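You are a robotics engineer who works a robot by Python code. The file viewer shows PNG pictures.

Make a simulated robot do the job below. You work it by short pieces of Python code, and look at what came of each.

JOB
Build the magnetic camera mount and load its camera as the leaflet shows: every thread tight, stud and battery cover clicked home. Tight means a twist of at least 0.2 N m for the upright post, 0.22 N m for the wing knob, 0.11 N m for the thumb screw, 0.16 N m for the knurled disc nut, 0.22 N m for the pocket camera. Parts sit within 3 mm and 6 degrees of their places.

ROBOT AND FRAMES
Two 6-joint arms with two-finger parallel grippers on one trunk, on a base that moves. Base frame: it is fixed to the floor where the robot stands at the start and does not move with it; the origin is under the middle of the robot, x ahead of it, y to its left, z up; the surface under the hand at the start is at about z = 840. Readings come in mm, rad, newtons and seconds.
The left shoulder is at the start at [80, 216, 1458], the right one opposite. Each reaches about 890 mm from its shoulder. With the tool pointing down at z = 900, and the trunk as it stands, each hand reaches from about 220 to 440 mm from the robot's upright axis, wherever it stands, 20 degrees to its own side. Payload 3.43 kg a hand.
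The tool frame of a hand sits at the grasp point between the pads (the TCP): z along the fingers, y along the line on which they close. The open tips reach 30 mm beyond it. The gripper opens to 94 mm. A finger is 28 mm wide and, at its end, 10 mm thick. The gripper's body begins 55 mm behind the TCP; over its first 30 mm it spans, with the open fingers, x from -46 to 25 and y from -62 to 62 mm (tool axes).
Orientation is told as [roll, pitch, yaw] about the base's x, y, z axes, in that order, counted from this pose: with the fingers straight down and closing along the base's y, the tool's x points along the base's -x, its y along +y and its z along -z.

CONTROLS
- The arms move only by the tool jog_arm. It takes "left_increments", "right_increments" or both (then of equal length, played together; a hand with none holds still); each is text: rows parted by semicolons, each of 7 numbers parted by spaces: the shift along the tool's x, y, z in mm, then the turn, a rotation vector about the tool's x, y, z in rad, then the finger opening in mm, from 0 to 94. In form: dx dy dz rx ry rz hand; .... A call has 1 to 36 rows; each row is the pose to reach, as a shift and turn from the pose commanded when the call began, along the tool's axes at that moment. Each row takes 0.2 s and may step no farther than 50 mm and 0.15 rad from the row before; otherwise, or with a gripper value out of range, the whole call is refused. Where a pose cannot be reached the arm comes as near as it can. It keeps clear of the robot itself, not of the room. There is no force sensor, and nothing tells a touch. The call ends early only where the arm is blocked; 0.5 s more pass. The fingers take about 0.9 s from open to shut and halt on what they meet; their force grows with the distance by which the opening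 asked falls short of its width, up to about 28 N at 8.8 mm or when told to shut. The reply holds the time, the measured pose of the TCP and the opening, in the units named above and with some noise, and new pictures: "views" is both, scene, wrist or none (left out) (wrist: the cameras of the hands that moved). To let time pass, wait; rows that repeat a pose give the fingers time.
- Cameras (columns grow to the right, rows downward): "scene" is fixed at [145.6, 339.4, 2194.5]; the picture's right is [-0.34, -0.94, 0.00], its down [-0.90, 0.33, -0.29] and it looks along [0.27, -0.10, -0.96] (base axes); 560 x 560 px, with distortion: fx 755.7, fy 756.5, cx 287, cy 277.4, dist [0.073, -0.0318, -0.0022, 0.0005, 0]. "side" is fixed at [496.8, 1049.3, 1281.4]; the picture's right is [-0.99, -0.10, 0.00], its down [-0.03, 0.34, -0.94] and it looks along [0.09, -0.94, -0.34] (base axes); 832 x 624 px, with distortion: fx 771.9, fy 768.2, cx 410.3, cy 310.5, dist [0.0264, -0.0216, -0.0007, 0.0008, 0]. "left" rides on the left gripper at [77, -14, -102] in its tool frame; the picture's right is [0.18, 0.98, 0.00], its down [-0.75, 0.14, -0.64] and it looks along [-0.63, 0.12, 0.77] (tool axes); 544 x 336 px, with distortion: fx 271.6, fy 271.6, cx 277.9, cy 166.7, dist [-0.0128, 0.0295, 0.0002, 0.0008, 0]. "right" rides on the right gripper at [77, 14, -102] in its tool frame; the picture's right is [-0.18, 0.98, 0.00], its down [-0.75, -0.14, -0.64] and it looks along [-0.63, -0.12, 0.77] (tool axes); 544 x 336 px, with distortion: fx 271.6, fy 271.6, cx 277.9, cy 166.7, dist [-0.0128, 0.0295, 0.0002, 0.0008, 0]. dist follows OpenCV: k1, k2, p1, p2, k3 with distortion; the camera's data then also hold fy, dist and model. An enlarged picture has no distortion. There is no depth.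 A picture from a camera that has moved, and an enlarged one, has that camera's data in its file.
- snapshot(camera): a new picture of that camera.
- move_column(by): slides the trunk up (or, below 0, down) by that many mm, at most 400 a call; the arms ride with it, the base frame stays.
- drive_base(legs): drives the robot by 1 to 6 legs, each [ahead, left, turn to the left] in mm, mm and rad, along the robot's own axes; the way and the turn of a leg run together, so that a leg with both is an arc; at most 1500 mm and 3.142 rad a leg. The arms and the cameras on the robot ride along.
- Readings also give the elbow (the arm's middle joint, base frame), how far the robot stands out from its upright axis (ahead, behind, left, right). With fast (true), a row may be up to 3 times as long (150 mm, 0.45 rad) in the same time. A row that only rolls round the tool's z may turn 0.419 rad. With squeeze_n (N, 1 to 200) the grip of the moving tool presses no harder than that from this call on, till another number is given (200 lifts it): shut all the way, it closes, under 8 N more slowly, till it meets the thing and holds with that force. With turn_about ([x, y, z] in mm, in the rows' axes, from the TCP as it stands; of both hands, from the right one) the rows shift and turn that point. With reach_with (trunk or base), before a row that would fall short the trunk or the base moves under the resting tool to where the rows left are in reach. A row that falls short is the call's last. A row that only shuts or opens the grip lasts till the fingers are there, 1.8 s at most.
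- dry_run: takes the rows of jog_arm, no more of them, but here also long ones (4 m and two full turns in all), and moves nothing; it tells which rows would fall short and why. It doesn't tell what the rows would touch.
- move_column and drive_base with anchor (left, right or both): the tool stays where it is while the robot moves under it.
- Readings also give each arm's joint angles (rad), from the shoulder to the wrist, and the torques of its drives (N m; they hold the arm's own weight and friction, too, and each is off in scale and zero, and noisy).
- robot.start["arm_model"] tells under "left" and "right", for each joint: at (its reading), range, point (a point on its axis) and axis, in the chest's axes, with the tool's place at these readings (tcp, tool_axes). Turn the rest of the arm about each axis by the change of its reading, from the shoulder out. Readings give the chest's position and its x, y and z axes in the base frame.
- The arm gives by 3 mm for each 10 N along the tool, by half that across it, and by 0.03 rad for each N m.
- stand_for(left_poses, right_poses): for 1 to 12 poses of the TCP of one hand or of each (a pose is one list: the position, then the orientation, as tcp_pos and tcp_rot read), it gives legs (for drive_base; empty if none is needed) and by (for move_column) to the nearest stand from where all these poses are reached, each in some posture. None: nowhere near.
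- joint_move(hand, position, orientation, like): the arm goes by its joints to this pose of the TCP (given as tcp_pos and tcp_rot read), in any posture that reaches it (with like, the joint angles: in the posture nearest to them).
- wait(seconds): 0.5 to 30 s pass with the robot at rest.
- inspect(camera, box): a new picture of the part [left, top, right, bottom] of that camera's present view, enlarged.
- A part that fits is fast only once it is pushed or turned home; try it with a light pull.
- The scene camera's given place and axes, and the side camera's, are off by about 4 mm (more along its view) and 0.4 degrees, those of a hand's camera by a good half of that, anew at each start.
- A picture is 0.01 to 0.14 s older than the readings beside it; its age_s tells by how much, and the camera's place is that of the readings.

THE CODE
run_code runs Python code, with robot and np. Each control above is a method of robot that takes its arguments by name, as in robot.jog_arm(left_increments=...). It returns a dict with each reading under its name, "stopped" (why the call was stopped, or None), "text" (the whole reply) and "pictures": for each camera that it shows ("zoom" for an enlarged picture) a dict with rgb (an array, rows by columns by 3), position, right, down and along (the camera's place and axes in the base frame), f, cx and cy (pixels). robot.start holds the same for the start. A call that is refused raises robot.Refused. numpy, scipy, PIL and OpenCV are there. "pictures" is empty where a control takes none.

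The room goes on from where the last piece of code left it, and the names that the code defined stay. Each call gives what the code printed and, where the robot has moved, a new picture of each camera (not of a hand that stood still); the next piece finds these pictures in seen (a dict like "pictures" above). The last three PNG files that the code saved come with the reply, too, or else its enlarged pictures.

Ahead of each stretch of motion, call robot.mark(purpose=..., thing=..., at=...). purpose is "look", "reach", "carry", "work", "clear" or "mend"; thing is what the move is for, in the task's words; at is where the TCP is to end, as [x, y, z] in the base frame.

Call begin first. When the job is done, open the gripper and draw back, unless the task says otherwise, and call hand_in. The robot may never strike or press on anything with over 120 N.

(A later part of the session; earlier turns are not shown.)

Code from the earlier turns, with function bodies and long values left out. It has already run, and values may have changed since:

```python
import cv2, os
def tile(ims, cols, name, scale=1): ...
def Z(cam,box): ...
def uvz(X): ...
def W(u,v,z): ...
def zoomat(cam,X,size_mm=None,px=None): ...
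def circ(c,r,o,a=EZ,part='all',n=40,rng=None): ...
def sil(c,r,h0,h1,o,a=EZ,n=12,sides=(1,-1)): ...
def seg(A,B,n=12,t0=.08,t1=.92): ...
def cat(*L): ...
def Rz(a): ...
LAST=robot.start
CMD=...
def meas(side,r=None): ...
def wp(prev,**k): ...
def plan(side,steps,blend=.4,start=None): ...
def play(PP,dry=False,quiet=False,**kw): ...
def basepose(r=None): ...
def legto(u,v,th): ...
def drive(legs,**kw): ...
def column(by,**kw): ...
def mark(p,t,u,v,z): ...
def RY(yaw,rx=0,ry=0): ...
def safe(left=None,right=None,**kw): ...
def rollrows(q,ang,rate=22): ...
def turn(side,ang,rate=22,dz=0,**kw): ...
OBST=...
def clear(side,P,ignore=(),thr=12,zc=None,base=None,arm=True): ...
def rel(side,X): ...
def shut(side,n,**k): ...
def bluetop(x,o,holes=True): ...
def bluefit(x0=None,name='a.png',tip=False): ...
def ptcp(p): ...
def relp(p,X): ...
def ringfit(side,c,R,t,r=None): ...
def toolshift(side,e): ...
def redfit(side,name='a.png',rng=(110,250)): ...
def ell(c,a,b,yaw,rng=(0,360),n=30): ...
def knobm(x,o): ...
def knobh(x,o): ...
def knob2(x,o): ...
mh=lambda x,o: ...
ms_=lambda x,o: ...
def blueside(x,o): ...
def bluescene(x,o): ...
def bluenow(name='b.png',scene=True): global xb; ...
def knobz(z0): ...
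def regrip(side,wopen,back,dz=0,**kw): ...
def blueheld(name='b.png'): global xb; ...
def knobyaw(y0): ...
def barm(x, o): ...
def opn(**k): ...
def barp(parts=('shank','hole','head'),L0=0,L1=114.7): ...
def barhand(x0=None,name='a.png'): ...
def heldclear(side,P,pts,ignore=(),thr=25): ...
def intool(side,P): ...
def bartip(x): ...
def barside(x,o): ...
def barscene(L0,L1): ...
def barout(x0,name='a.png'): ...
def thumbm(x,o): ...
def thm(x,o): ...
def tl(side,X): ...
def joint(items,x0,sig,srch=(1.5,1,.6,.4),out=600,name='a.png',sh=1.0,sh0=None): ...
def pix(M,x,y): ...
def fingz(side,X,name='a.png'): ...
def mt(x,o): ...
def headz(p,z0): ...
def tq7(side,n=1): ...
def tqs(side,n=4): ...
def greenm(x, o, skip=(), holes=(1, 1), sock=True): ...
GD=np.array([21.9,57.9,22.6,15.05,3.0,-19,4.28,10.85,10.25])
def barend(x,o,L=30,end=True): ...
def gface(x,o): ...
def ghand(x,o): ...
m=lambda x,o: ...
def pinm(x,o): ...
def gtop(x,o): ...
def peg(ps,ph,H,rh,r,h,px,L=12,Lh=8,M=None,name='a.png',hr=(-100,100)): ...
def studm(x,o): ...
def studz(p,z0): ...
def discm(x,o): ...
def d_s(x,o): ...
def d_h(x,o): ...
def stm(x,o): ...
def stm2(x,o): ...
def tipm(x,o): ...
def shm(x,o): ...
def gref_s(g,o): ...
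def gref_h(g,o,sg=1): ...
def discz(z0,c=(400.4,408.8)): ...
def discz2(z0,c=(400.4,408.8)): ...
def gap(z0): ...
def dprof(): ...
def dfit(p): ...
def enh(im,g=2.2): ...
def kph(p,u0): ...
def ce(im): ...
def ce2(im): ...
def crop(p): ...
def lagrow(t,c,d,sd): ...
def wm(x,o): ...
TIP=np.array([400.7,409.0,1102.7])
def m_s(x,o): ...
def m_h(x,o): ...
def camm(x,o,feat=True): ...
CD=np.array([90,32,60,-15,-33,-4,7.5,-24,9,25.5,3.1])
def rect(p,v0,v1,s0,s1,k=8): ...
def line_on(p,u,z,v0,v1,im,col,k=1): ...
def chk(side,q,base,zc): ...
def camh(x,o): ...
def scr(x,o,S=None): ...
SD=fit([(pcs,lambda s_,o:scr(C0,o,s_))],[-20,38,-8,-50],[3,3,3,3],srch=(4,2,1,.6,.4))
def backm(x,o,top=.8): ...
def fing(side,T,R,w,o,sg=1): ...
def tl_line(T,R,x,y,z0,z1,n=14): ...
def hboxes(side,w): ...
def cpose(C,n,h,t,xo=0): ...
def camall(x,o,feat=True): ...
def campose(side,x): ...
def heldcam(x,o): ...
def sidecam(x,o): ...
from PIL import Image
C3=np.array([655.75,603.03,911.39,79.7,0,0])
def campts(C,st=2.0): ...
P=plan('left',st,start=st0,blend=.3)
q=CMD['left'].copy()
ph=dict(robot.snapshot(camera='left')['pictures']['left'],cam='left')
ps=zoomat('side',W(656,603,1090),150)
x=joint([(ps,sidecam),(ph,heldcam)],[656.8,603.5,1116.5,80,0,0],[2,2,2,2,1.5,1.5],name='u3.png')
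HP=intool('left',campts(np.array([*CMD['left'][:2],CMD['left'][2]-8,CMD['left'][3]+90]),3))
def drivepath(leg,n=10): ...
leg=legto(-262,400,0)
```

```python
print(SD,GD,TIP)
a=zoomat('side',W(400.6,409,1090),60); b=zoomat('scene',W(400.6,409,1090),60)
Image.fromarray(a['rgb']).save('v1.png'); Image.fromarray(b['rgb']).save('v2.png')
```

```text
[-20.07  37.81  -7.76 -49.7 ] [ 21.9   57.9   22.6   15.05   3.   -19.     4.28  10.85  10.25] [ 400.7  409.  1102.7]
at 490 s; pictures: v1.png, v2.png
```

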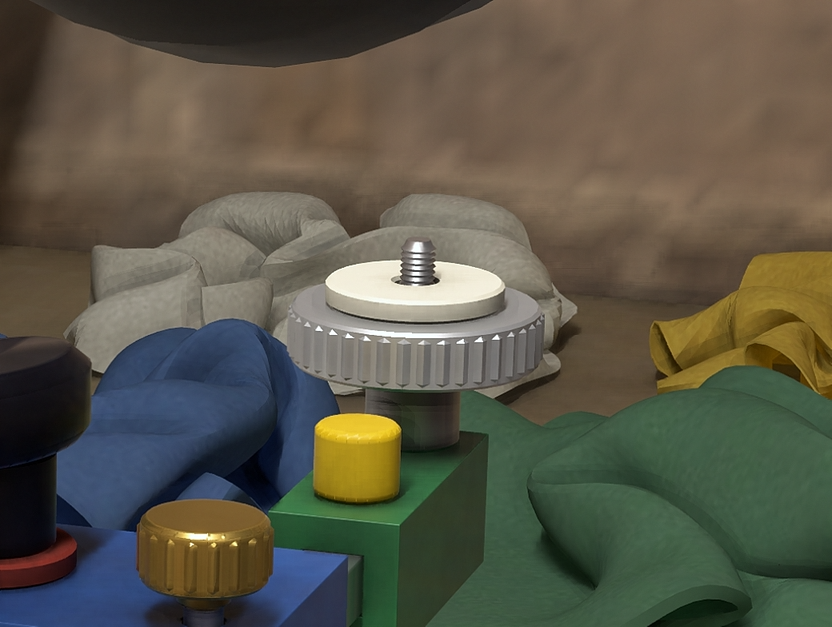

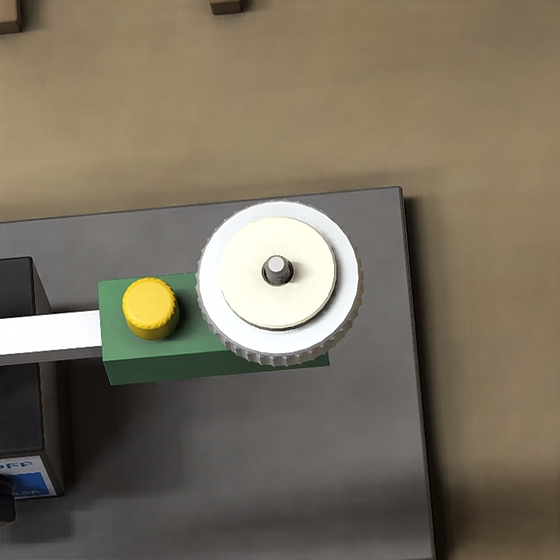

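```python
A0,B0=a,b
def stm(x,o):
    L=[circ(W(*x[:3]),x[3],o,n=14)]
    if o[2]<1500: L.append(sil(W(*x[:3]),2.85,-6,-2,o,n=6))
    return cat(*L)
x=joint([(A0,stm),(B0,stm)],[400.6,409,1102.7,1.94],[2,2,1,.3],srch=(1.2,.8,.5,.3),name='v3.png')
TIP0=x.copy()
def dm(x,o):
    L=[circ(W(x[0],x[1],x[2]),x[3],o,n=30)]
    return cat(*L)
x=joint([(A0,dm),(B0,dm)],[400.6,409,1095.6,14.8],[2,2,1,.5],srch=(1.2,.8,.5,.3),name='v4.png')
r=drive([leg])
print(r['text'][:300])
```

```text
fit [ 400.71  409.09 1102.8     1.92] shift {} rms 0.09 (39, 40)
fit [ 400.82  409.62 1095.38   14.92] shift {} rms 0.16 (57, 60)
t=492.9 left at [ 356.85  714.88 1123.9    10.08    0.11    0.11   89.9 ] err [-0.3   0.15  1.01 -0.14  0.11  0.11] zc 1502.7 j6,7 [-1.993, -0.003] tq [-0.2, 18.56, -0.77, 8.13, 0.01, 0.0, 0.0]
t=492.9 right at [ 62.57 130.3  997.6  -19.94  -0.     0.11  34.3 ] err [-0.45 -1.7   0.6  -0.21 -0.    0.11] zc 1502.7 j6,7 [-1.869, 0.12] tq [1.08, 3.82, -1.27, 6.96, 0.12, 0.29, 0.04]
base [-260.8  399.8] 0.2858641599285516
time: 492.9
left_tcp_pos: [525.0, 602.3, 1123.9]
left_tcp_rot: [0.002, -0.002, -0.078]
left_width: 89.9
left_joint angles: [0.176, 0.635, 0.0, 1.36, 0.002, -1.993, -0.003]
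left_joint torques: [-0.2, 18.56, -0.77, 8.13, 0.01, 0.0, 0.0]
left_elbow: [221.9, 623.8, 1235.6]
right_tcp_pos: [93.3, 110.4, 9
at 493 s; pictures: scene, right, left, side, v3.png, v4.png
```

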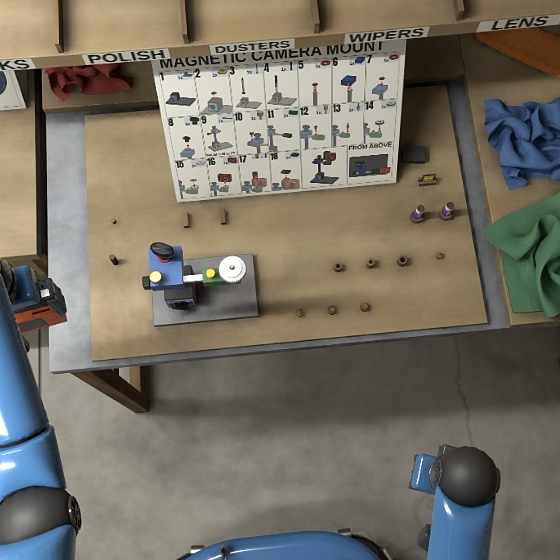

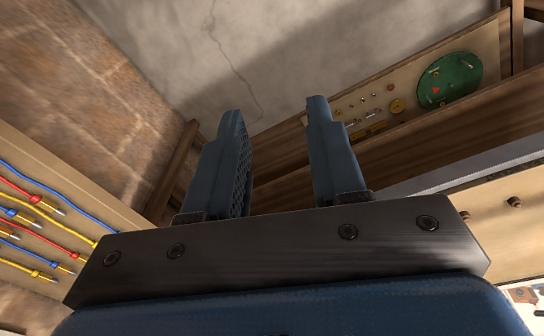

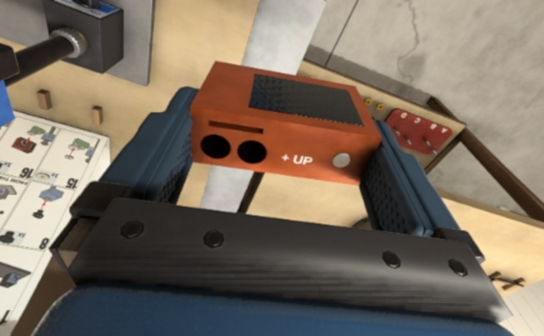

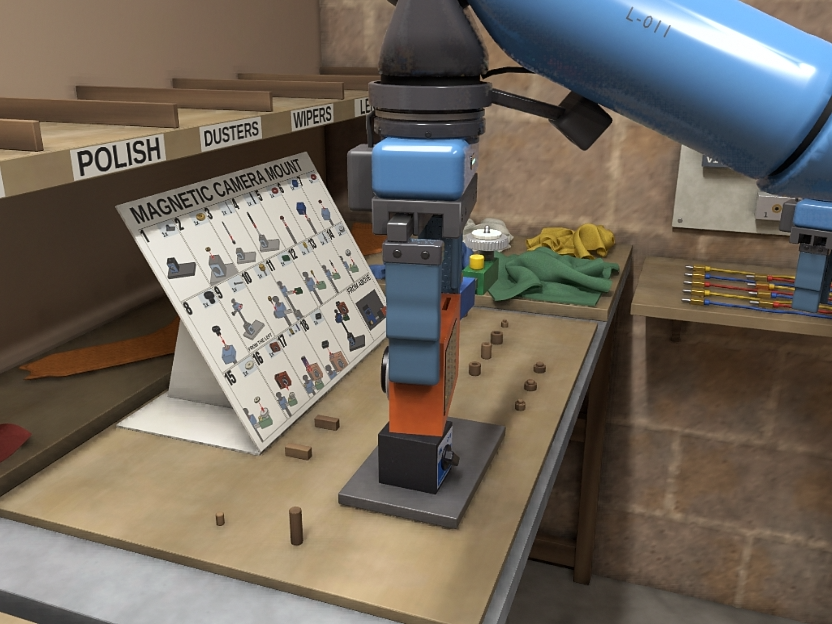

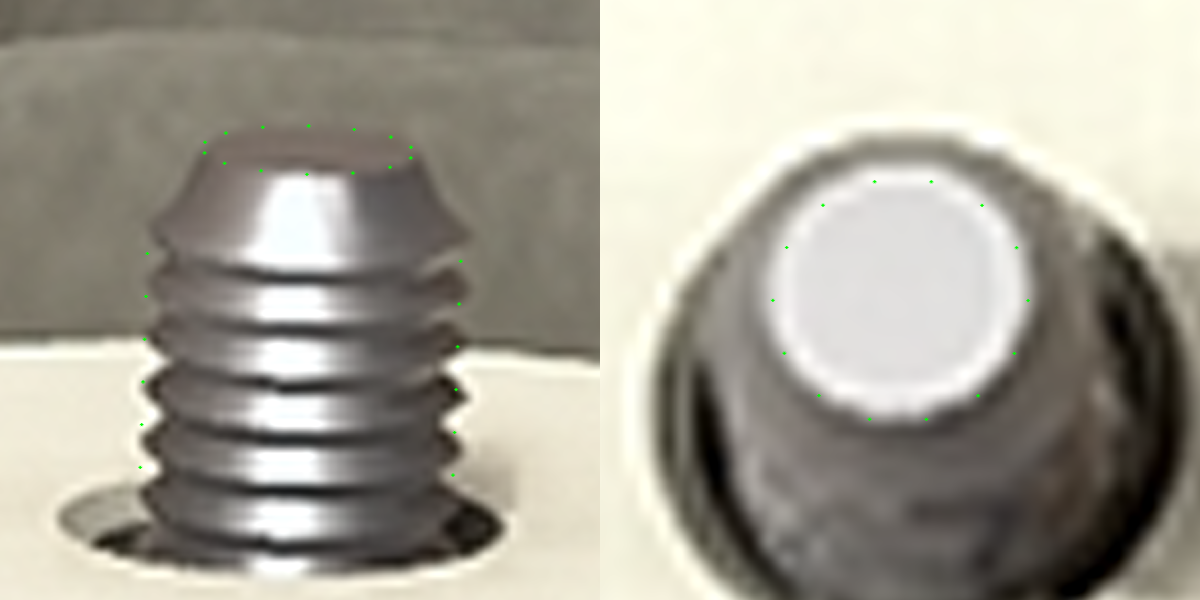

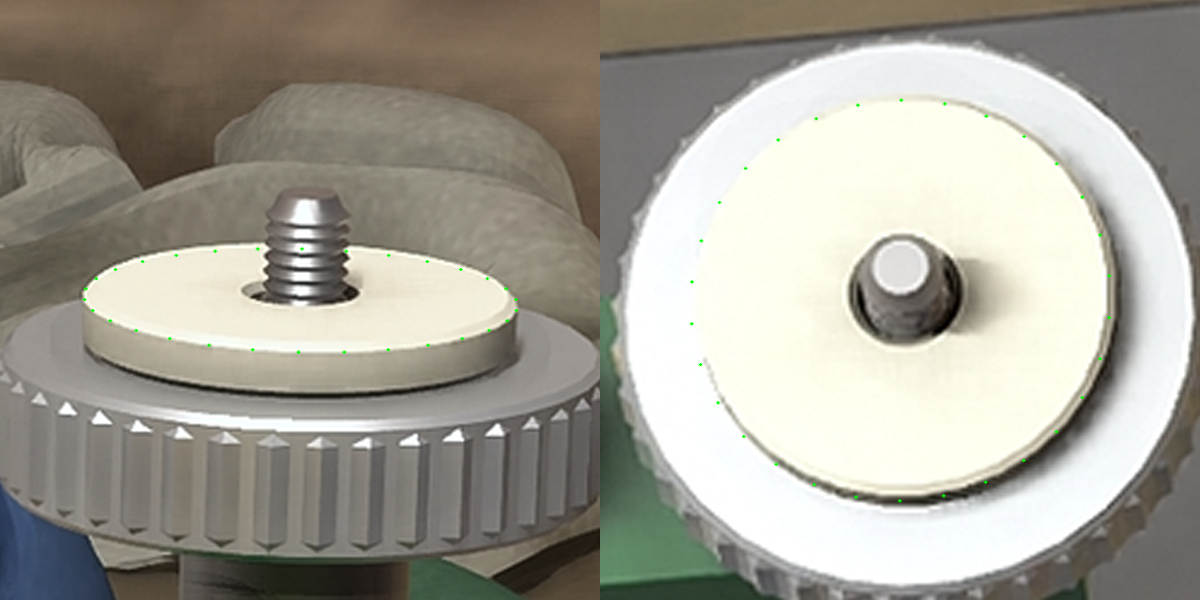

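```python
ims=[]
for (x0,y0) in [(172,150),(232,146),(300,135)]:
    z_=Z('scene',[x0,y0-14,x0+95,y0+81-14]); ims.append(z_['rgb'])
tile(ims,3,'v5.png')
st=[dict(u=398,v=688,z=1152,yaw=25,sp=200,rs=45),dict(u=426,v=620,z=1186,yaw=50,rs=45),dict(u=421,v=510,z=1187,yaw=95,rs=45),dict(u=400.7,v=409.1,z=1178,yaw=145,rs=45),dict(t=.3)]
P=plan('left',st); print(len(P))
print([chk('left',q,basepose(),LAST['chest position'][2]) for q in P])
clear('left',P,thr=40); heldclear('left',P,HP,thr=40)
play({'left':P},dry=True)
```

```text
19
[(0.017, 579), (0.023, 591), (0.029, 602), (0.027, 609), (0.026, 614), (0.026, 617), (0.025, 618), (0.026, 618), (0.029, 619), (0.035, 621), (0.041, 622), (0.045, 623), (0.05, 623), (0.057, 625), (0.066, 626), (0.076, 629), (0.082, 630), (0.083, 630), (0.083, 630)]
clearance left {}
held {'post': (28.2, np.float64(11.7)), 'red': (39.8, np.float64(12.7)), 'knob': (11.6, np.float64(12.7)), 'thumb': (30.5, np.float64(10.3)), 'pin': (30.2, np.float64(17.0)), 'stud': (9.2, np.float64(14.3)), 'disc': (18.2, np.float64(17.0)), 'white': (14.5, np.float64(17.7))}
19 rows: every row is in reach
at 493 s; pictures: scene, side, v5.png
```

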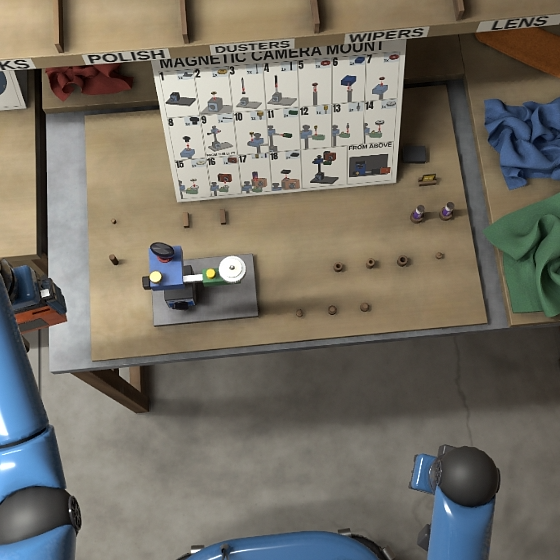

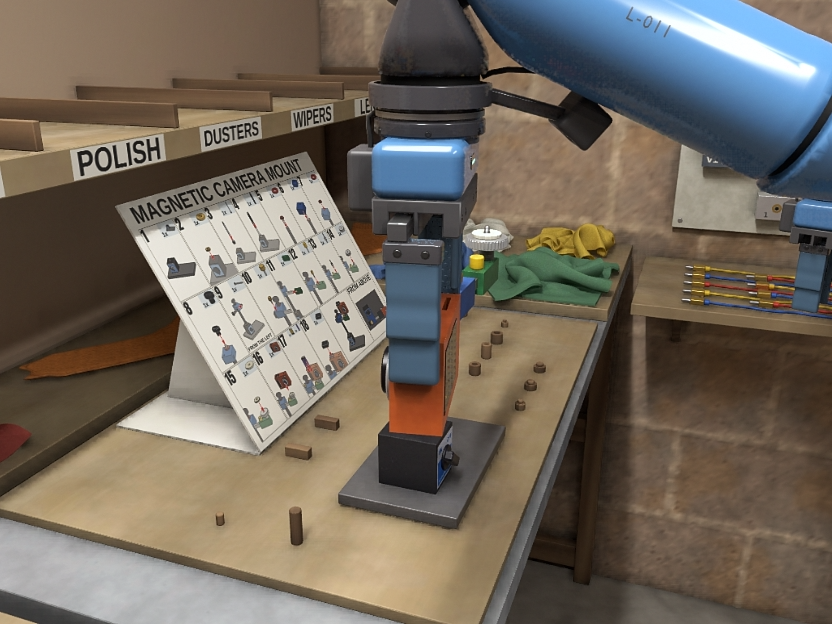

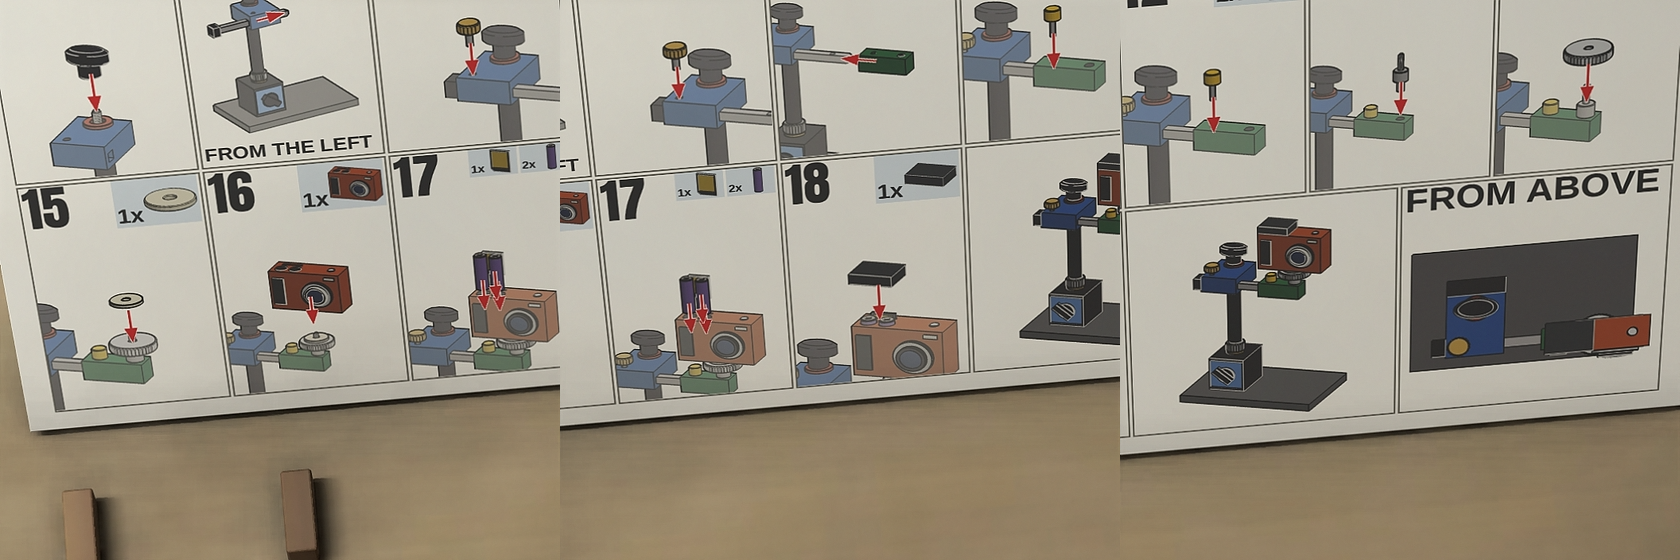

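```python
z_=Z('scene',[310,115,403,208])
im=z_['rgb']; print(im.shape)
Image.fromarray(cv2.resize(im[230:440,210:520],None,fx=4,fy=4,interpolation=cv2.INTER_CUBIC)).save('v6.png')
```

```text
(560, 560, 3)
at 493 s; pictures: v6.png
```

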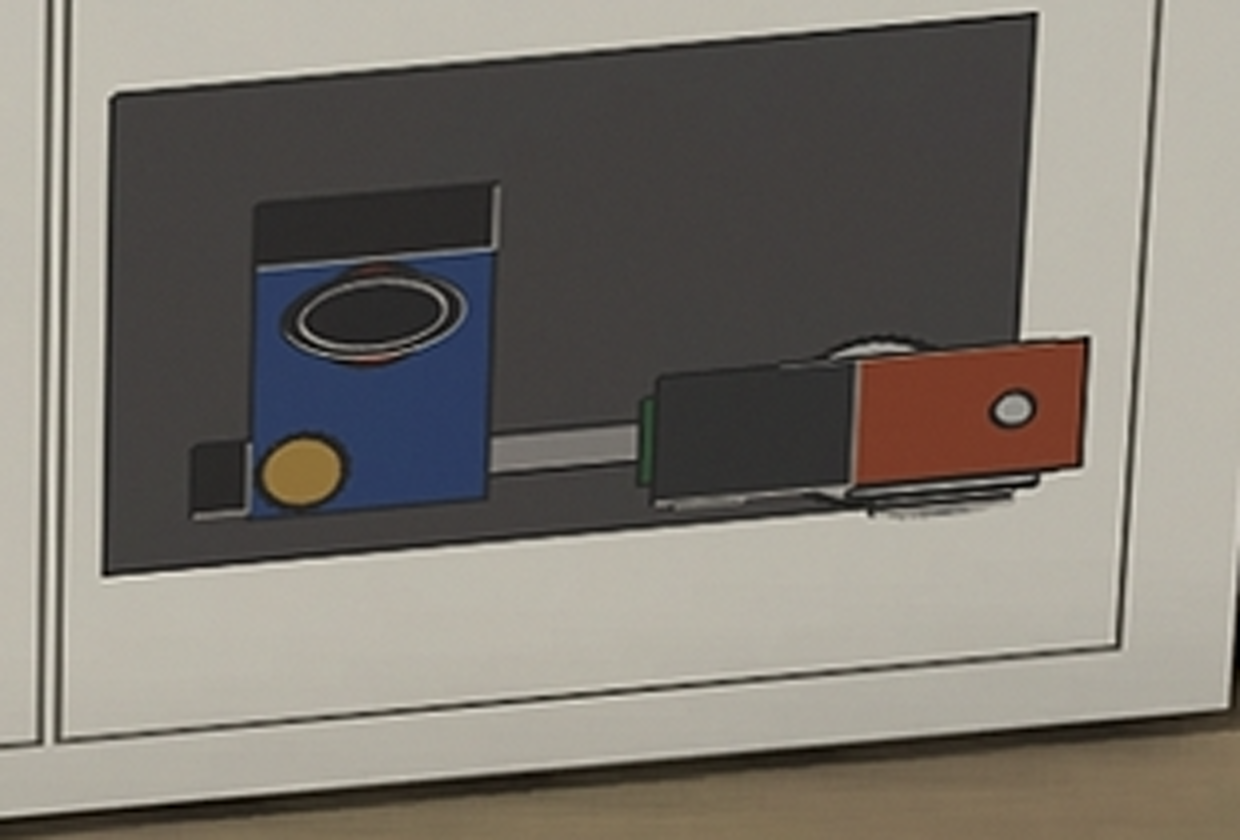

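```python
st=[dict(u=398,v=688,z=1152,yaw=25,sp=200,rs=45),dict(u=427,v=620,z=1187,yaw=50,rs=45),dict(u=422,v=510,z=1190,yaw=95,rs=45),dict(u=407,v=435,z=1187,yaw=132,rs=45),dict(u=400.7,v=409.1,z=1177,yaw=146,rs=35),dict(t=.3)]
P=plan('left',st); print(len(P))
print([chk('left',q,basepose(),LAST['chest position'][2]) for q in P])
heldclear('left',P,HP,thr=20)
r=safe(left=st)
ps=zoomat('side',W(400.7,409,1125),120); pc=zoomat('scene',W(400.7,409,1125),140); ph=zoomat('left',W(400.7,409,1130),120)
Image.fromarray(ps['rgb']).save('w1.png'); Image.fromarray(pc['rgb']).save('w2.png'); Image.fromarray(cv2.resize(ph['rgb'],None,fx=2,fy=2,interpolation=cv2.INTER_CUBIC)).save('w3.png')
```

```text
20
[(0.016, 579), (0.023, 590), (0.029, 602), (0.028, 608), (0.027, 614), (0.027, 618), (0.026, 618), (0.025, 618), (0.027, 619), (0.031, 621), (0.036, 622), (0.039, 623), (0.041, 623), (0.046, 624), (0.053, 626), (0.064, 627), (0.078, 629), (0.085, 630), (0.085, 630), (0.085, 630)]
held {'knob': (17.2, np.float64(12.7)), 'stud': (13.1, np.float64(15.3)), 'disc': (17.2, np.float64(18.0)), 'white': (13.5, np.float64(18.0))}
t=496.9 left at [ 402.19  411.23 1178.1   145.81    0.06    0.23   89.9 ] err [ 1.49  2.13  1.1  -0.19  0.06  0.23] zc 1501.9 j6,7 [-1.922, 2.883] tq [-0.14, 22.37, -0.88, 8.45, 0.08, -0.01, 0.01]
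at 497 s; pictures: scene, left, side, w1.png, w2.png, w3.png
```

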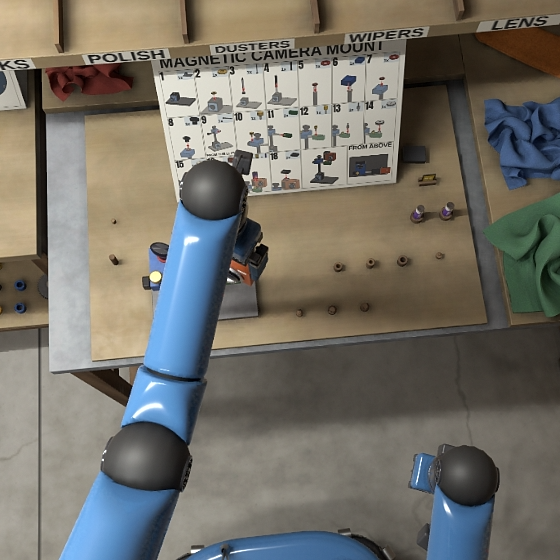

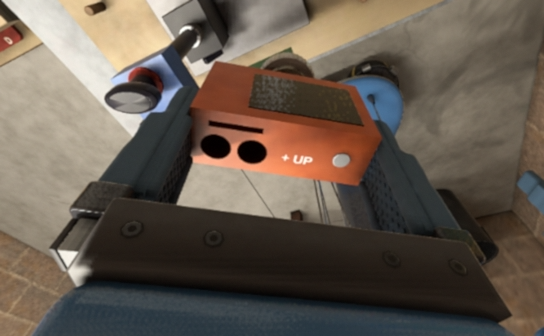

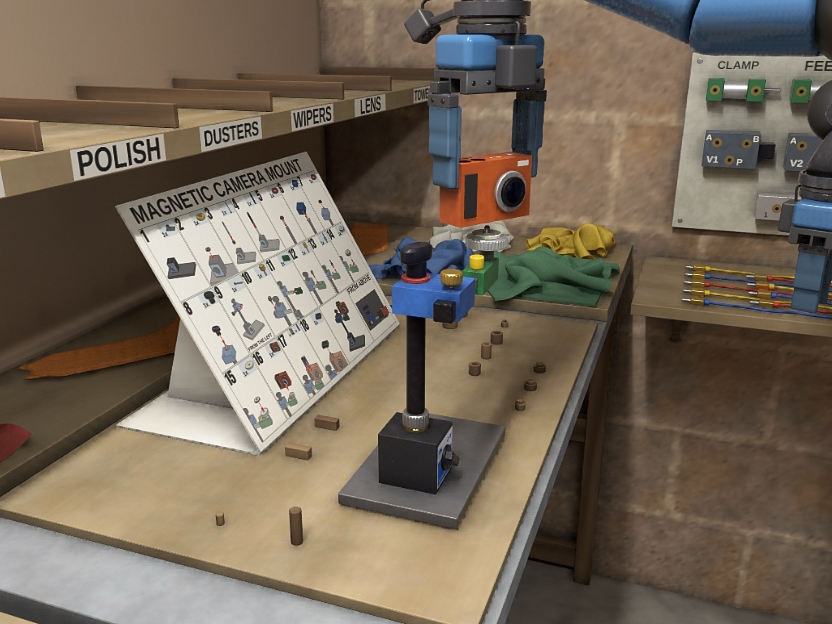

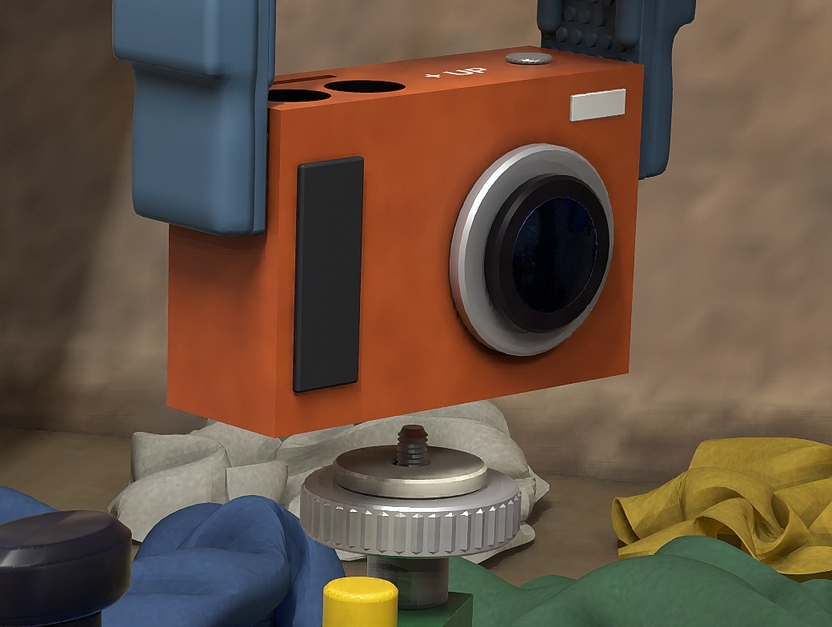

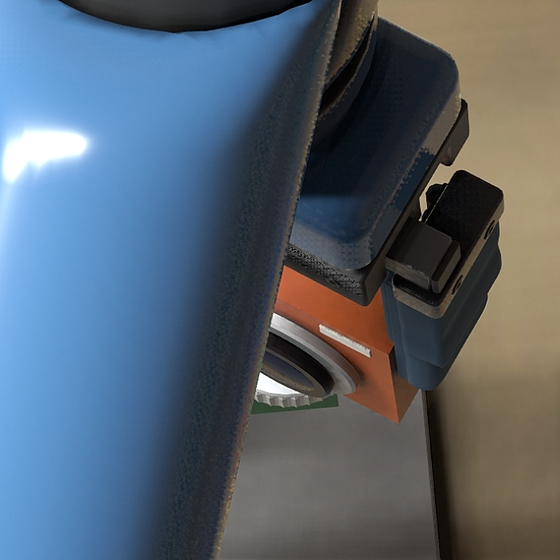

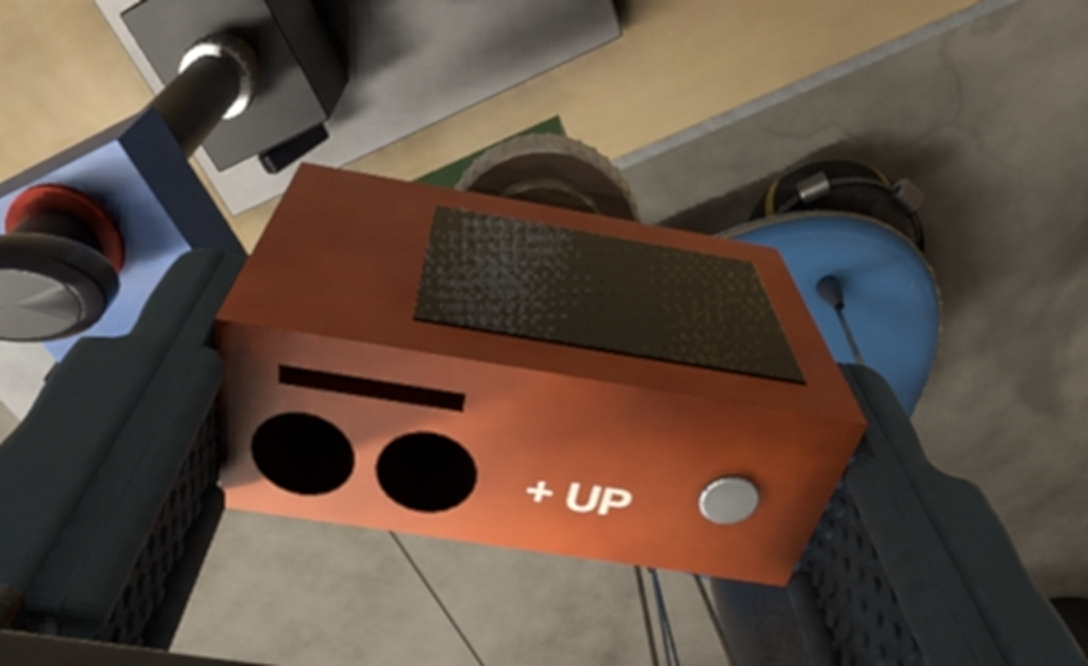

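```python
def cframe(x):
    R=RY(*x[3:6]); c=W(*x[:3]); return (lambda a,b,d: c+R[:,0]*a+R[:,1]*b-R[:,2]*d)
def m_side(x,o):
    K=cframe(x); H_=x[8] if len(x)>8 else 60
    return cat(seg(K(-45,-16,H_),K(45,-16,H_),20),seg(K(-45,16,H_),K(-45,-16,H_),8),seg(K(-45,16,28),K(-45,16,H_),8),seg(K(45,-16,28),K(45,-16,H_),8),seg(K(-45,-16,5),K(-45,-16,H_),10),seg(K(-40,-16,0),K(40,-16,0),12),seg(K(-20,16,0),K(35,16,0),10),
       sil(W(x[6],x[7],1102.8),2.85,-6,-2,o,n=6),circ(W(x[6]+.1,x[7]+.5,1095.4),14.92,o,n=14,rng=(-80,80)))
def m_scene(x,o):
    K=cframe(x); H_=x[8] if len(x)>8 else 60
    return cat(seg(K(26,-16,H_),K(45,-16,H_),8),seg(K(45,-16,H_),K(45,-5,H_),6),seg(K(45,-16,0),K(45,-16,H_),8),seg(K(18,-16,0),K(45,-16,0),8))
def m_hand(x,o):
    K=cframe(x); H_=x[8] if len(x)>8 else 60
    R=RY(*x[3:6]); c=W(*x[:3])
    return cat(seg(K(-45,16,H_),K(45,16,H_),20),seg(K(-45,16,30),K(-45,16,H_),5),seg(K(45,16,30),K(45,16,H_),5),seg(K(45,16,0),K(45,-16,0),8),seg(K(-40,-16,0),K(45,-16,0),16),
        circ(c+R[:,0]*CD[3]+R[:,1]*CD[5],CD[6],o,R[:,2],n=14),circ(c+R[:,0]*CD[4]+R[:,1]*CD[5],CD[6],o,R[:,2],n=14),
        circ(W(x[6],x[7],1091.8),20.4,o,n=14,rng=(-45,45)),circ(W(x[6]+.1,x[7]+.5,1091.8),15.2,o,n=8,rng=(-30,30)),circ(W(x[6],x[7],1082.2),20.6,o,n=14,rng=(-50,50)))
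x=joint([(ps,m_side),(pc,m_scene),(ph,m_hand)],[402.2,410,1170,236,0,0,400.7,409.1,60],[2,2,2,1,.5,.5,.05,.05,.5],srch=(2,1.2,.8,.5,.4),name='w4.png',sh=2,out=650)
print(campose('left',x[:6])); X1=x.copy()
R=RY(*x[3:6]); print('socket',uvz(W(*x[:3])-R[:,2]*x[8]))
x=joint([(ps,m_side),(pc,m_scene)],list(x),[2,2,2,1,.5,.5,.05,.05,.5],srch=(1.2,.8,.5,.4),name='w5.png',sh=2,out=650)
R=RY(*x[3:6]); print('socket',uvz(W(*x[:3])-R[:,2]*x[8]))
```

```text
fit [ 402.7   411.54 1170.39  236.27    0.19   -0.33  400.64  409.1    59.89] shift {'left': array([-0.65,  0.1 ,  0.42])} rms 0.20 (246, 250)
in tool [-0.19  0.16  6.53] commanded frame [ 400.45  409.08 1170.47] yaw -123.49 lean [-0.11  0.17]
[ 400.45  409.08 1170.47 -123.49    0.      0.  ]
socket [ 402.67  411.14 1110.5 ]
fit [ 402.67  411.63 1170.4   236.44    0.11   -0.25  400.63  409.11   59.88] shift {} rms 0.15 (129, 132)
socket [ 402.63  411.35 1110.53]
at 497 s; pictures: w4.png, w5.png
```

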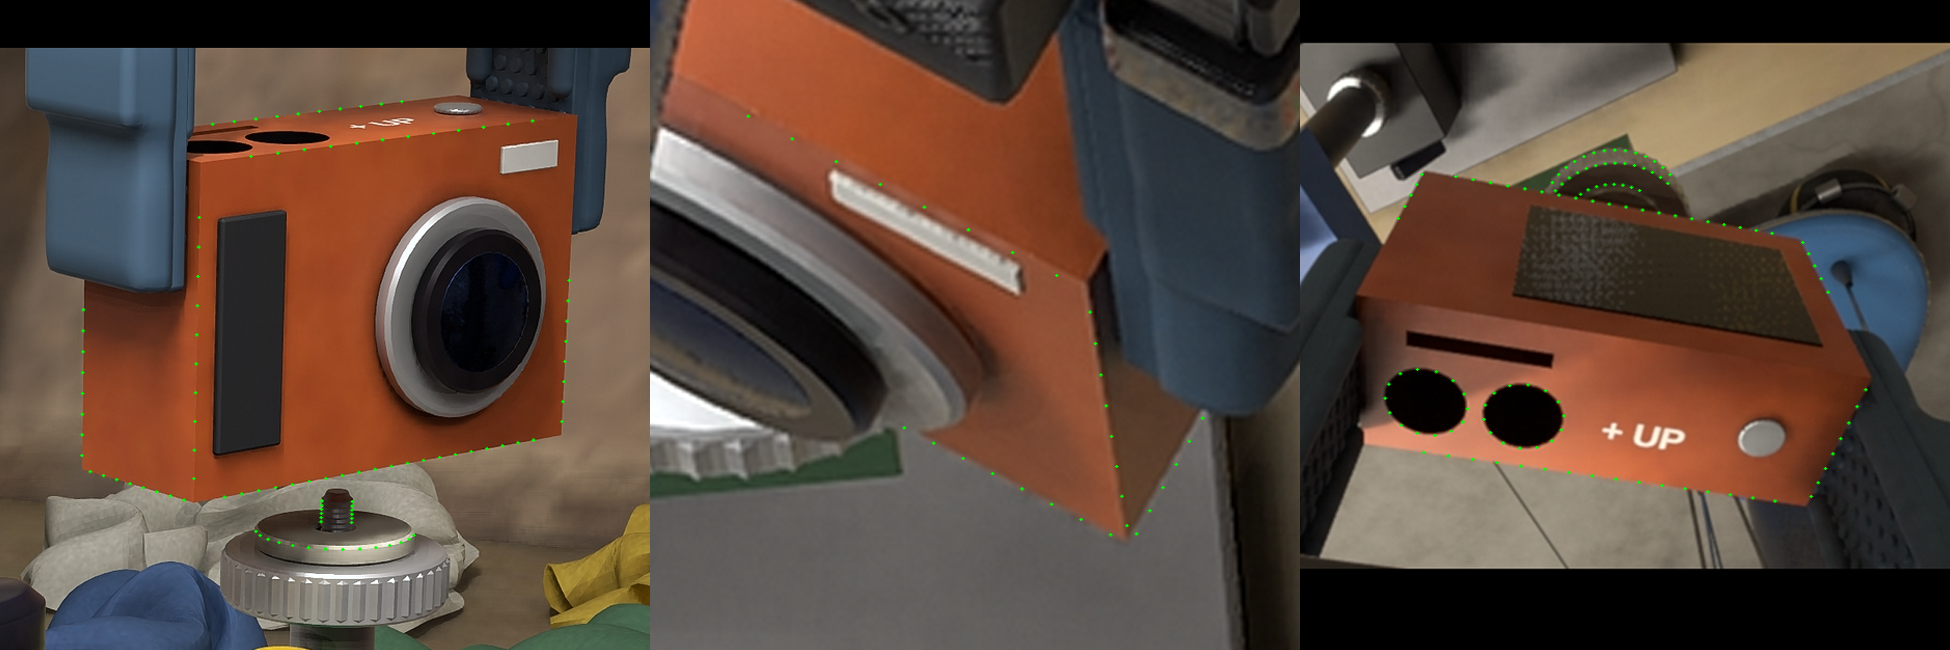

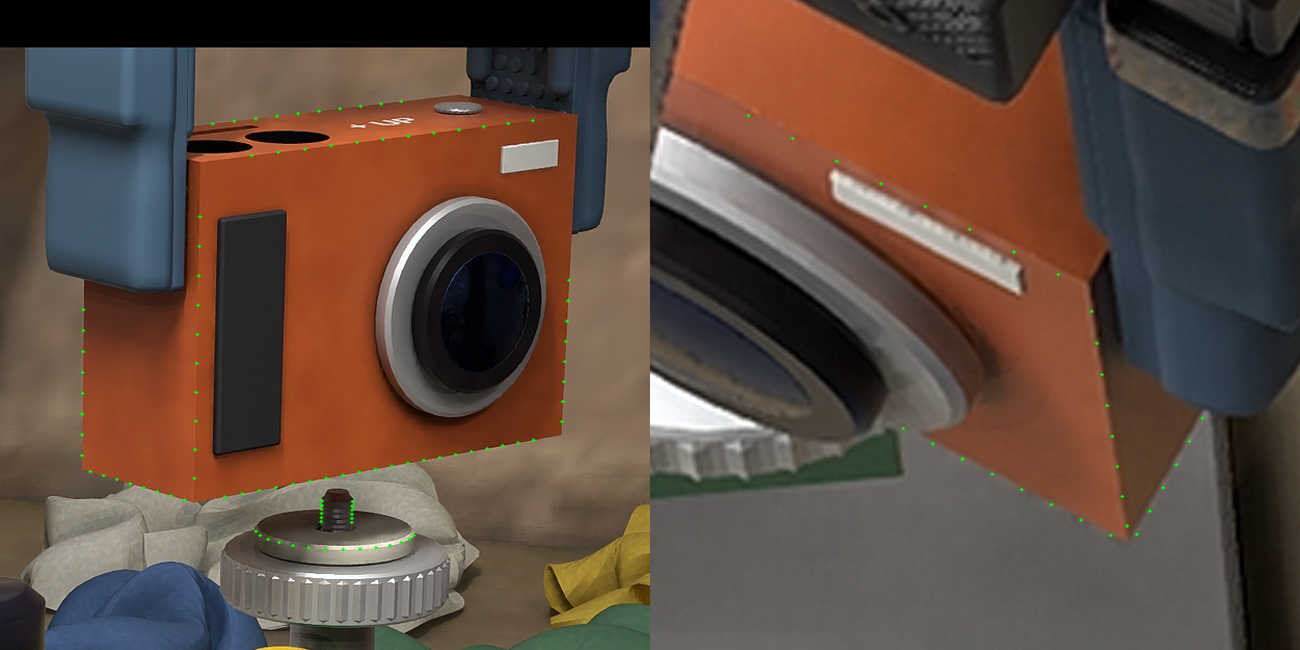

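```python
Z0=CMD['left'][2]-1110.5   # commanded TCP z minus true camera bottom
r=safe(left=[dict(du=-2.0,dv=-2.1,dz=-4,sp=25),dict(t=.2),dict(dz=-7,sp=15),dict(t=.3)],blend=.3)
def look16(name,yaw,zt,hand=True):
    ps=zoomat('side',W(400.7,409,1125),110); pc=zoomat('scene',W(400.7,409,1125),140); ph=zoomat('left',W(400.7,409,1130),120)
    return ps,pc,ph
ps,pc,ph=look16('',0,0)
def m_side2(x,o):
    K=cframe(x); H_=59.9
    return cat(seg(K(-45,-16,H_),K(45,-16,H_),20),seg(K(-45,16,H_),K(-45,-16,H_),8),seg(K(-45,16,28),K(-45,16,H_),8),seg(K(45,-16,28),K(45,-16,H_),8),seg(K(-45,-16,5),K(-45,-16,H_),10),seg(K(-40,-16,0),K(40,-16,0),12),seg(K(-20,16,0),K(35,16,0),10))
x=joint([(ps,m_side2),(pc,m_scene)],[400.7,409.3,1160,236.3,0.1,-.3],[1,1,2,1,.5,.5],srch=(2,1.2,.8,.5,.4),name='w6.png',sh=2,out=700)
R=RY(*x[3:6]); print('socket',uvz(W(*x[:3])-R[:,2]*59.9),'cmd bottom',CMD['left'][2]-Z0)
```

```text
t=498.6 left at [ 400.75  409.2  1168.6   145.64   -0.06   -0.17   89.9 ] err [ 2.05  2.2   2.6  -0.36 -0.06 -0.17] zc 1501.9 j6,7 [-1.902, 2.887] tq [-0.3, 20.69, -0.72, 7.38, 0.22, -0.17, -0.02]
fit [ 400.54  409.01 1160.7   236.35    0.22   -0.02] shift {} rms 0.15 (105, 106)
socket [ 400.72  408.86 1100.8 ] cmd bottom 1099.5
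at 499 s; pictures: scene, left, side, w6.png
```

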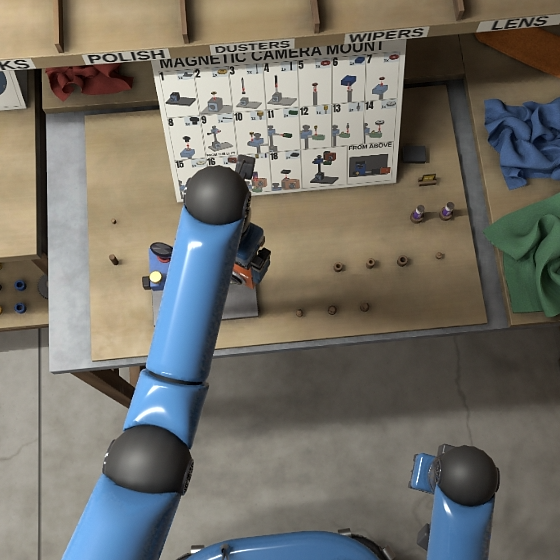

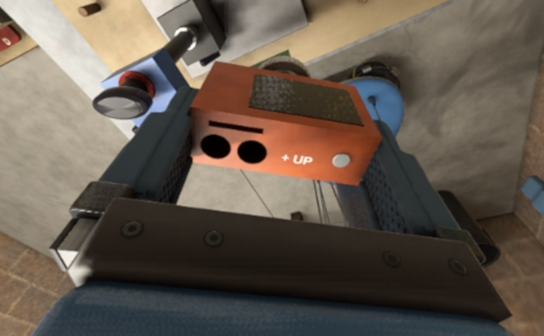

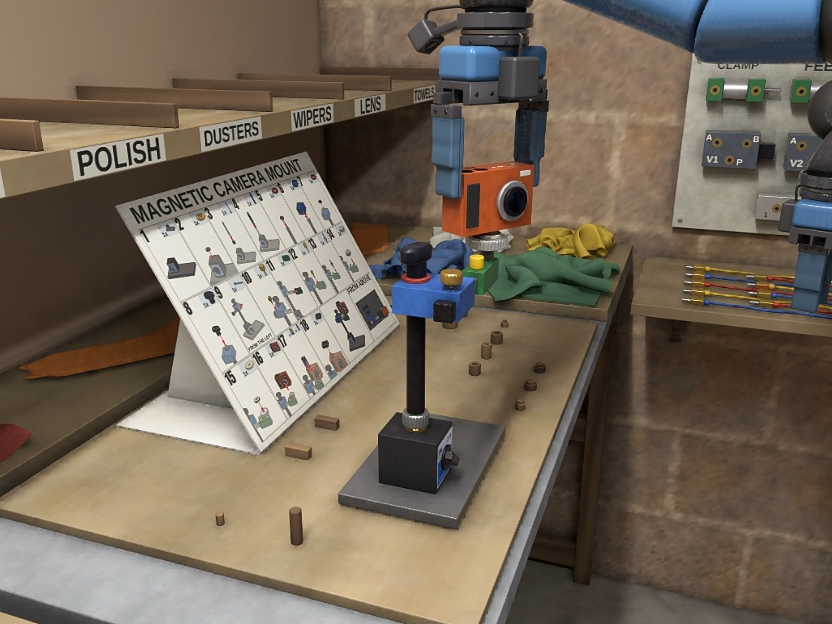

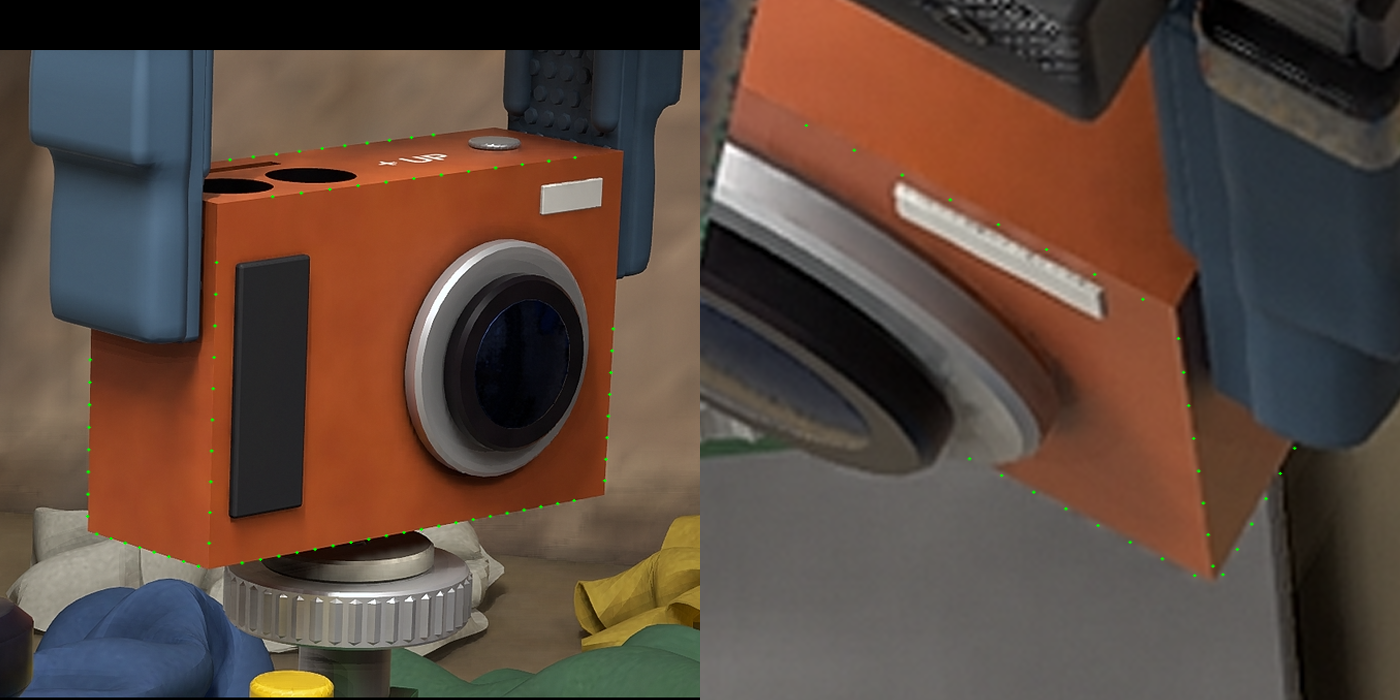

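```python
mark('work','pocket camera',400.7,409.1,1166)
q=wp(CMD['left'],dz=-1.5); P=np.array([q]+rollrows(q,-333,22))
play({'left':P},dry=True)
r=turn('left',-333,22,dz=-1.5)
ps,pc,ph=look16('',0,0)
def vis_box(x,o,H_=59.9,top=28):
    """edges of the camera's box that a fixed camera sees below the fingers"""
    K=cframe(x); R=RY(*x[3:6]); e=(o-W(*x[:3]))@R; sx=np.sign(e[0]); sy=np.sign(e[1]); L=[]
    if abs(e[1])>60: L+=[seg(K(-45,sy*16,H_),K(45,sy*16,H_),20),seg(K(-sx*45,sy*16,top),K(-sx*45,sy*16,H_),8),seg(K(-28,sy*16,0),K(28,sy*16,0),10)]
    if abs(e[0])>80: L+=[seg(K(sx*45,16,H_),K(sx*45,-16,H_),10),seg(K(sx*45,-sy*16,top),K(sx*45,-sy*16,H_),8)]
    L+=[seg(K(sx*45,sy*16,top),K(sx*45,sy*16,H_),8)]
    return cat(*L)
yaw=CMD['left'][3]+90.3
x=joint([(ps,vis_box)],[400.7,409.1,1159.6,yaw,0,0],[.5,.1,2,1,.3,.3],srch=(2,1.2,.8,.5,.4),name='w7.png',sh=2,out=700)
R=RY(*x[3:6]); print('socket',uvz(W(*x[:3])-R[:,2]*59.9),'cmd bottom',CMD['left'][2]-Z0)
Image.fromarray(ps['rgb']).save('w8.png')
```

```text
18 rows: every row is in reach
t=502.6 left at [ 400.36  409.93 1167.6  -187.03    0.06   -0.17   89.9 ] err [ 1.66  2.93  3.1  -0.03  0.06 -0.17] zc 1501.9 j6,7 [-1.902, -2.918] tq [-0.59, 21.58, -0.49, 7.26, 0.08, 0.1, -0.01]
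fit [ 399.92  409.08 1159.52  -95.5     0.08    0.02] shift {} rms 0.03 (62, 64)
socket [ 400.    409.09 1099.62] cmd bottom 1098.0
at 503 s; pictures: scene, left, side, w7.png, w8.png
```

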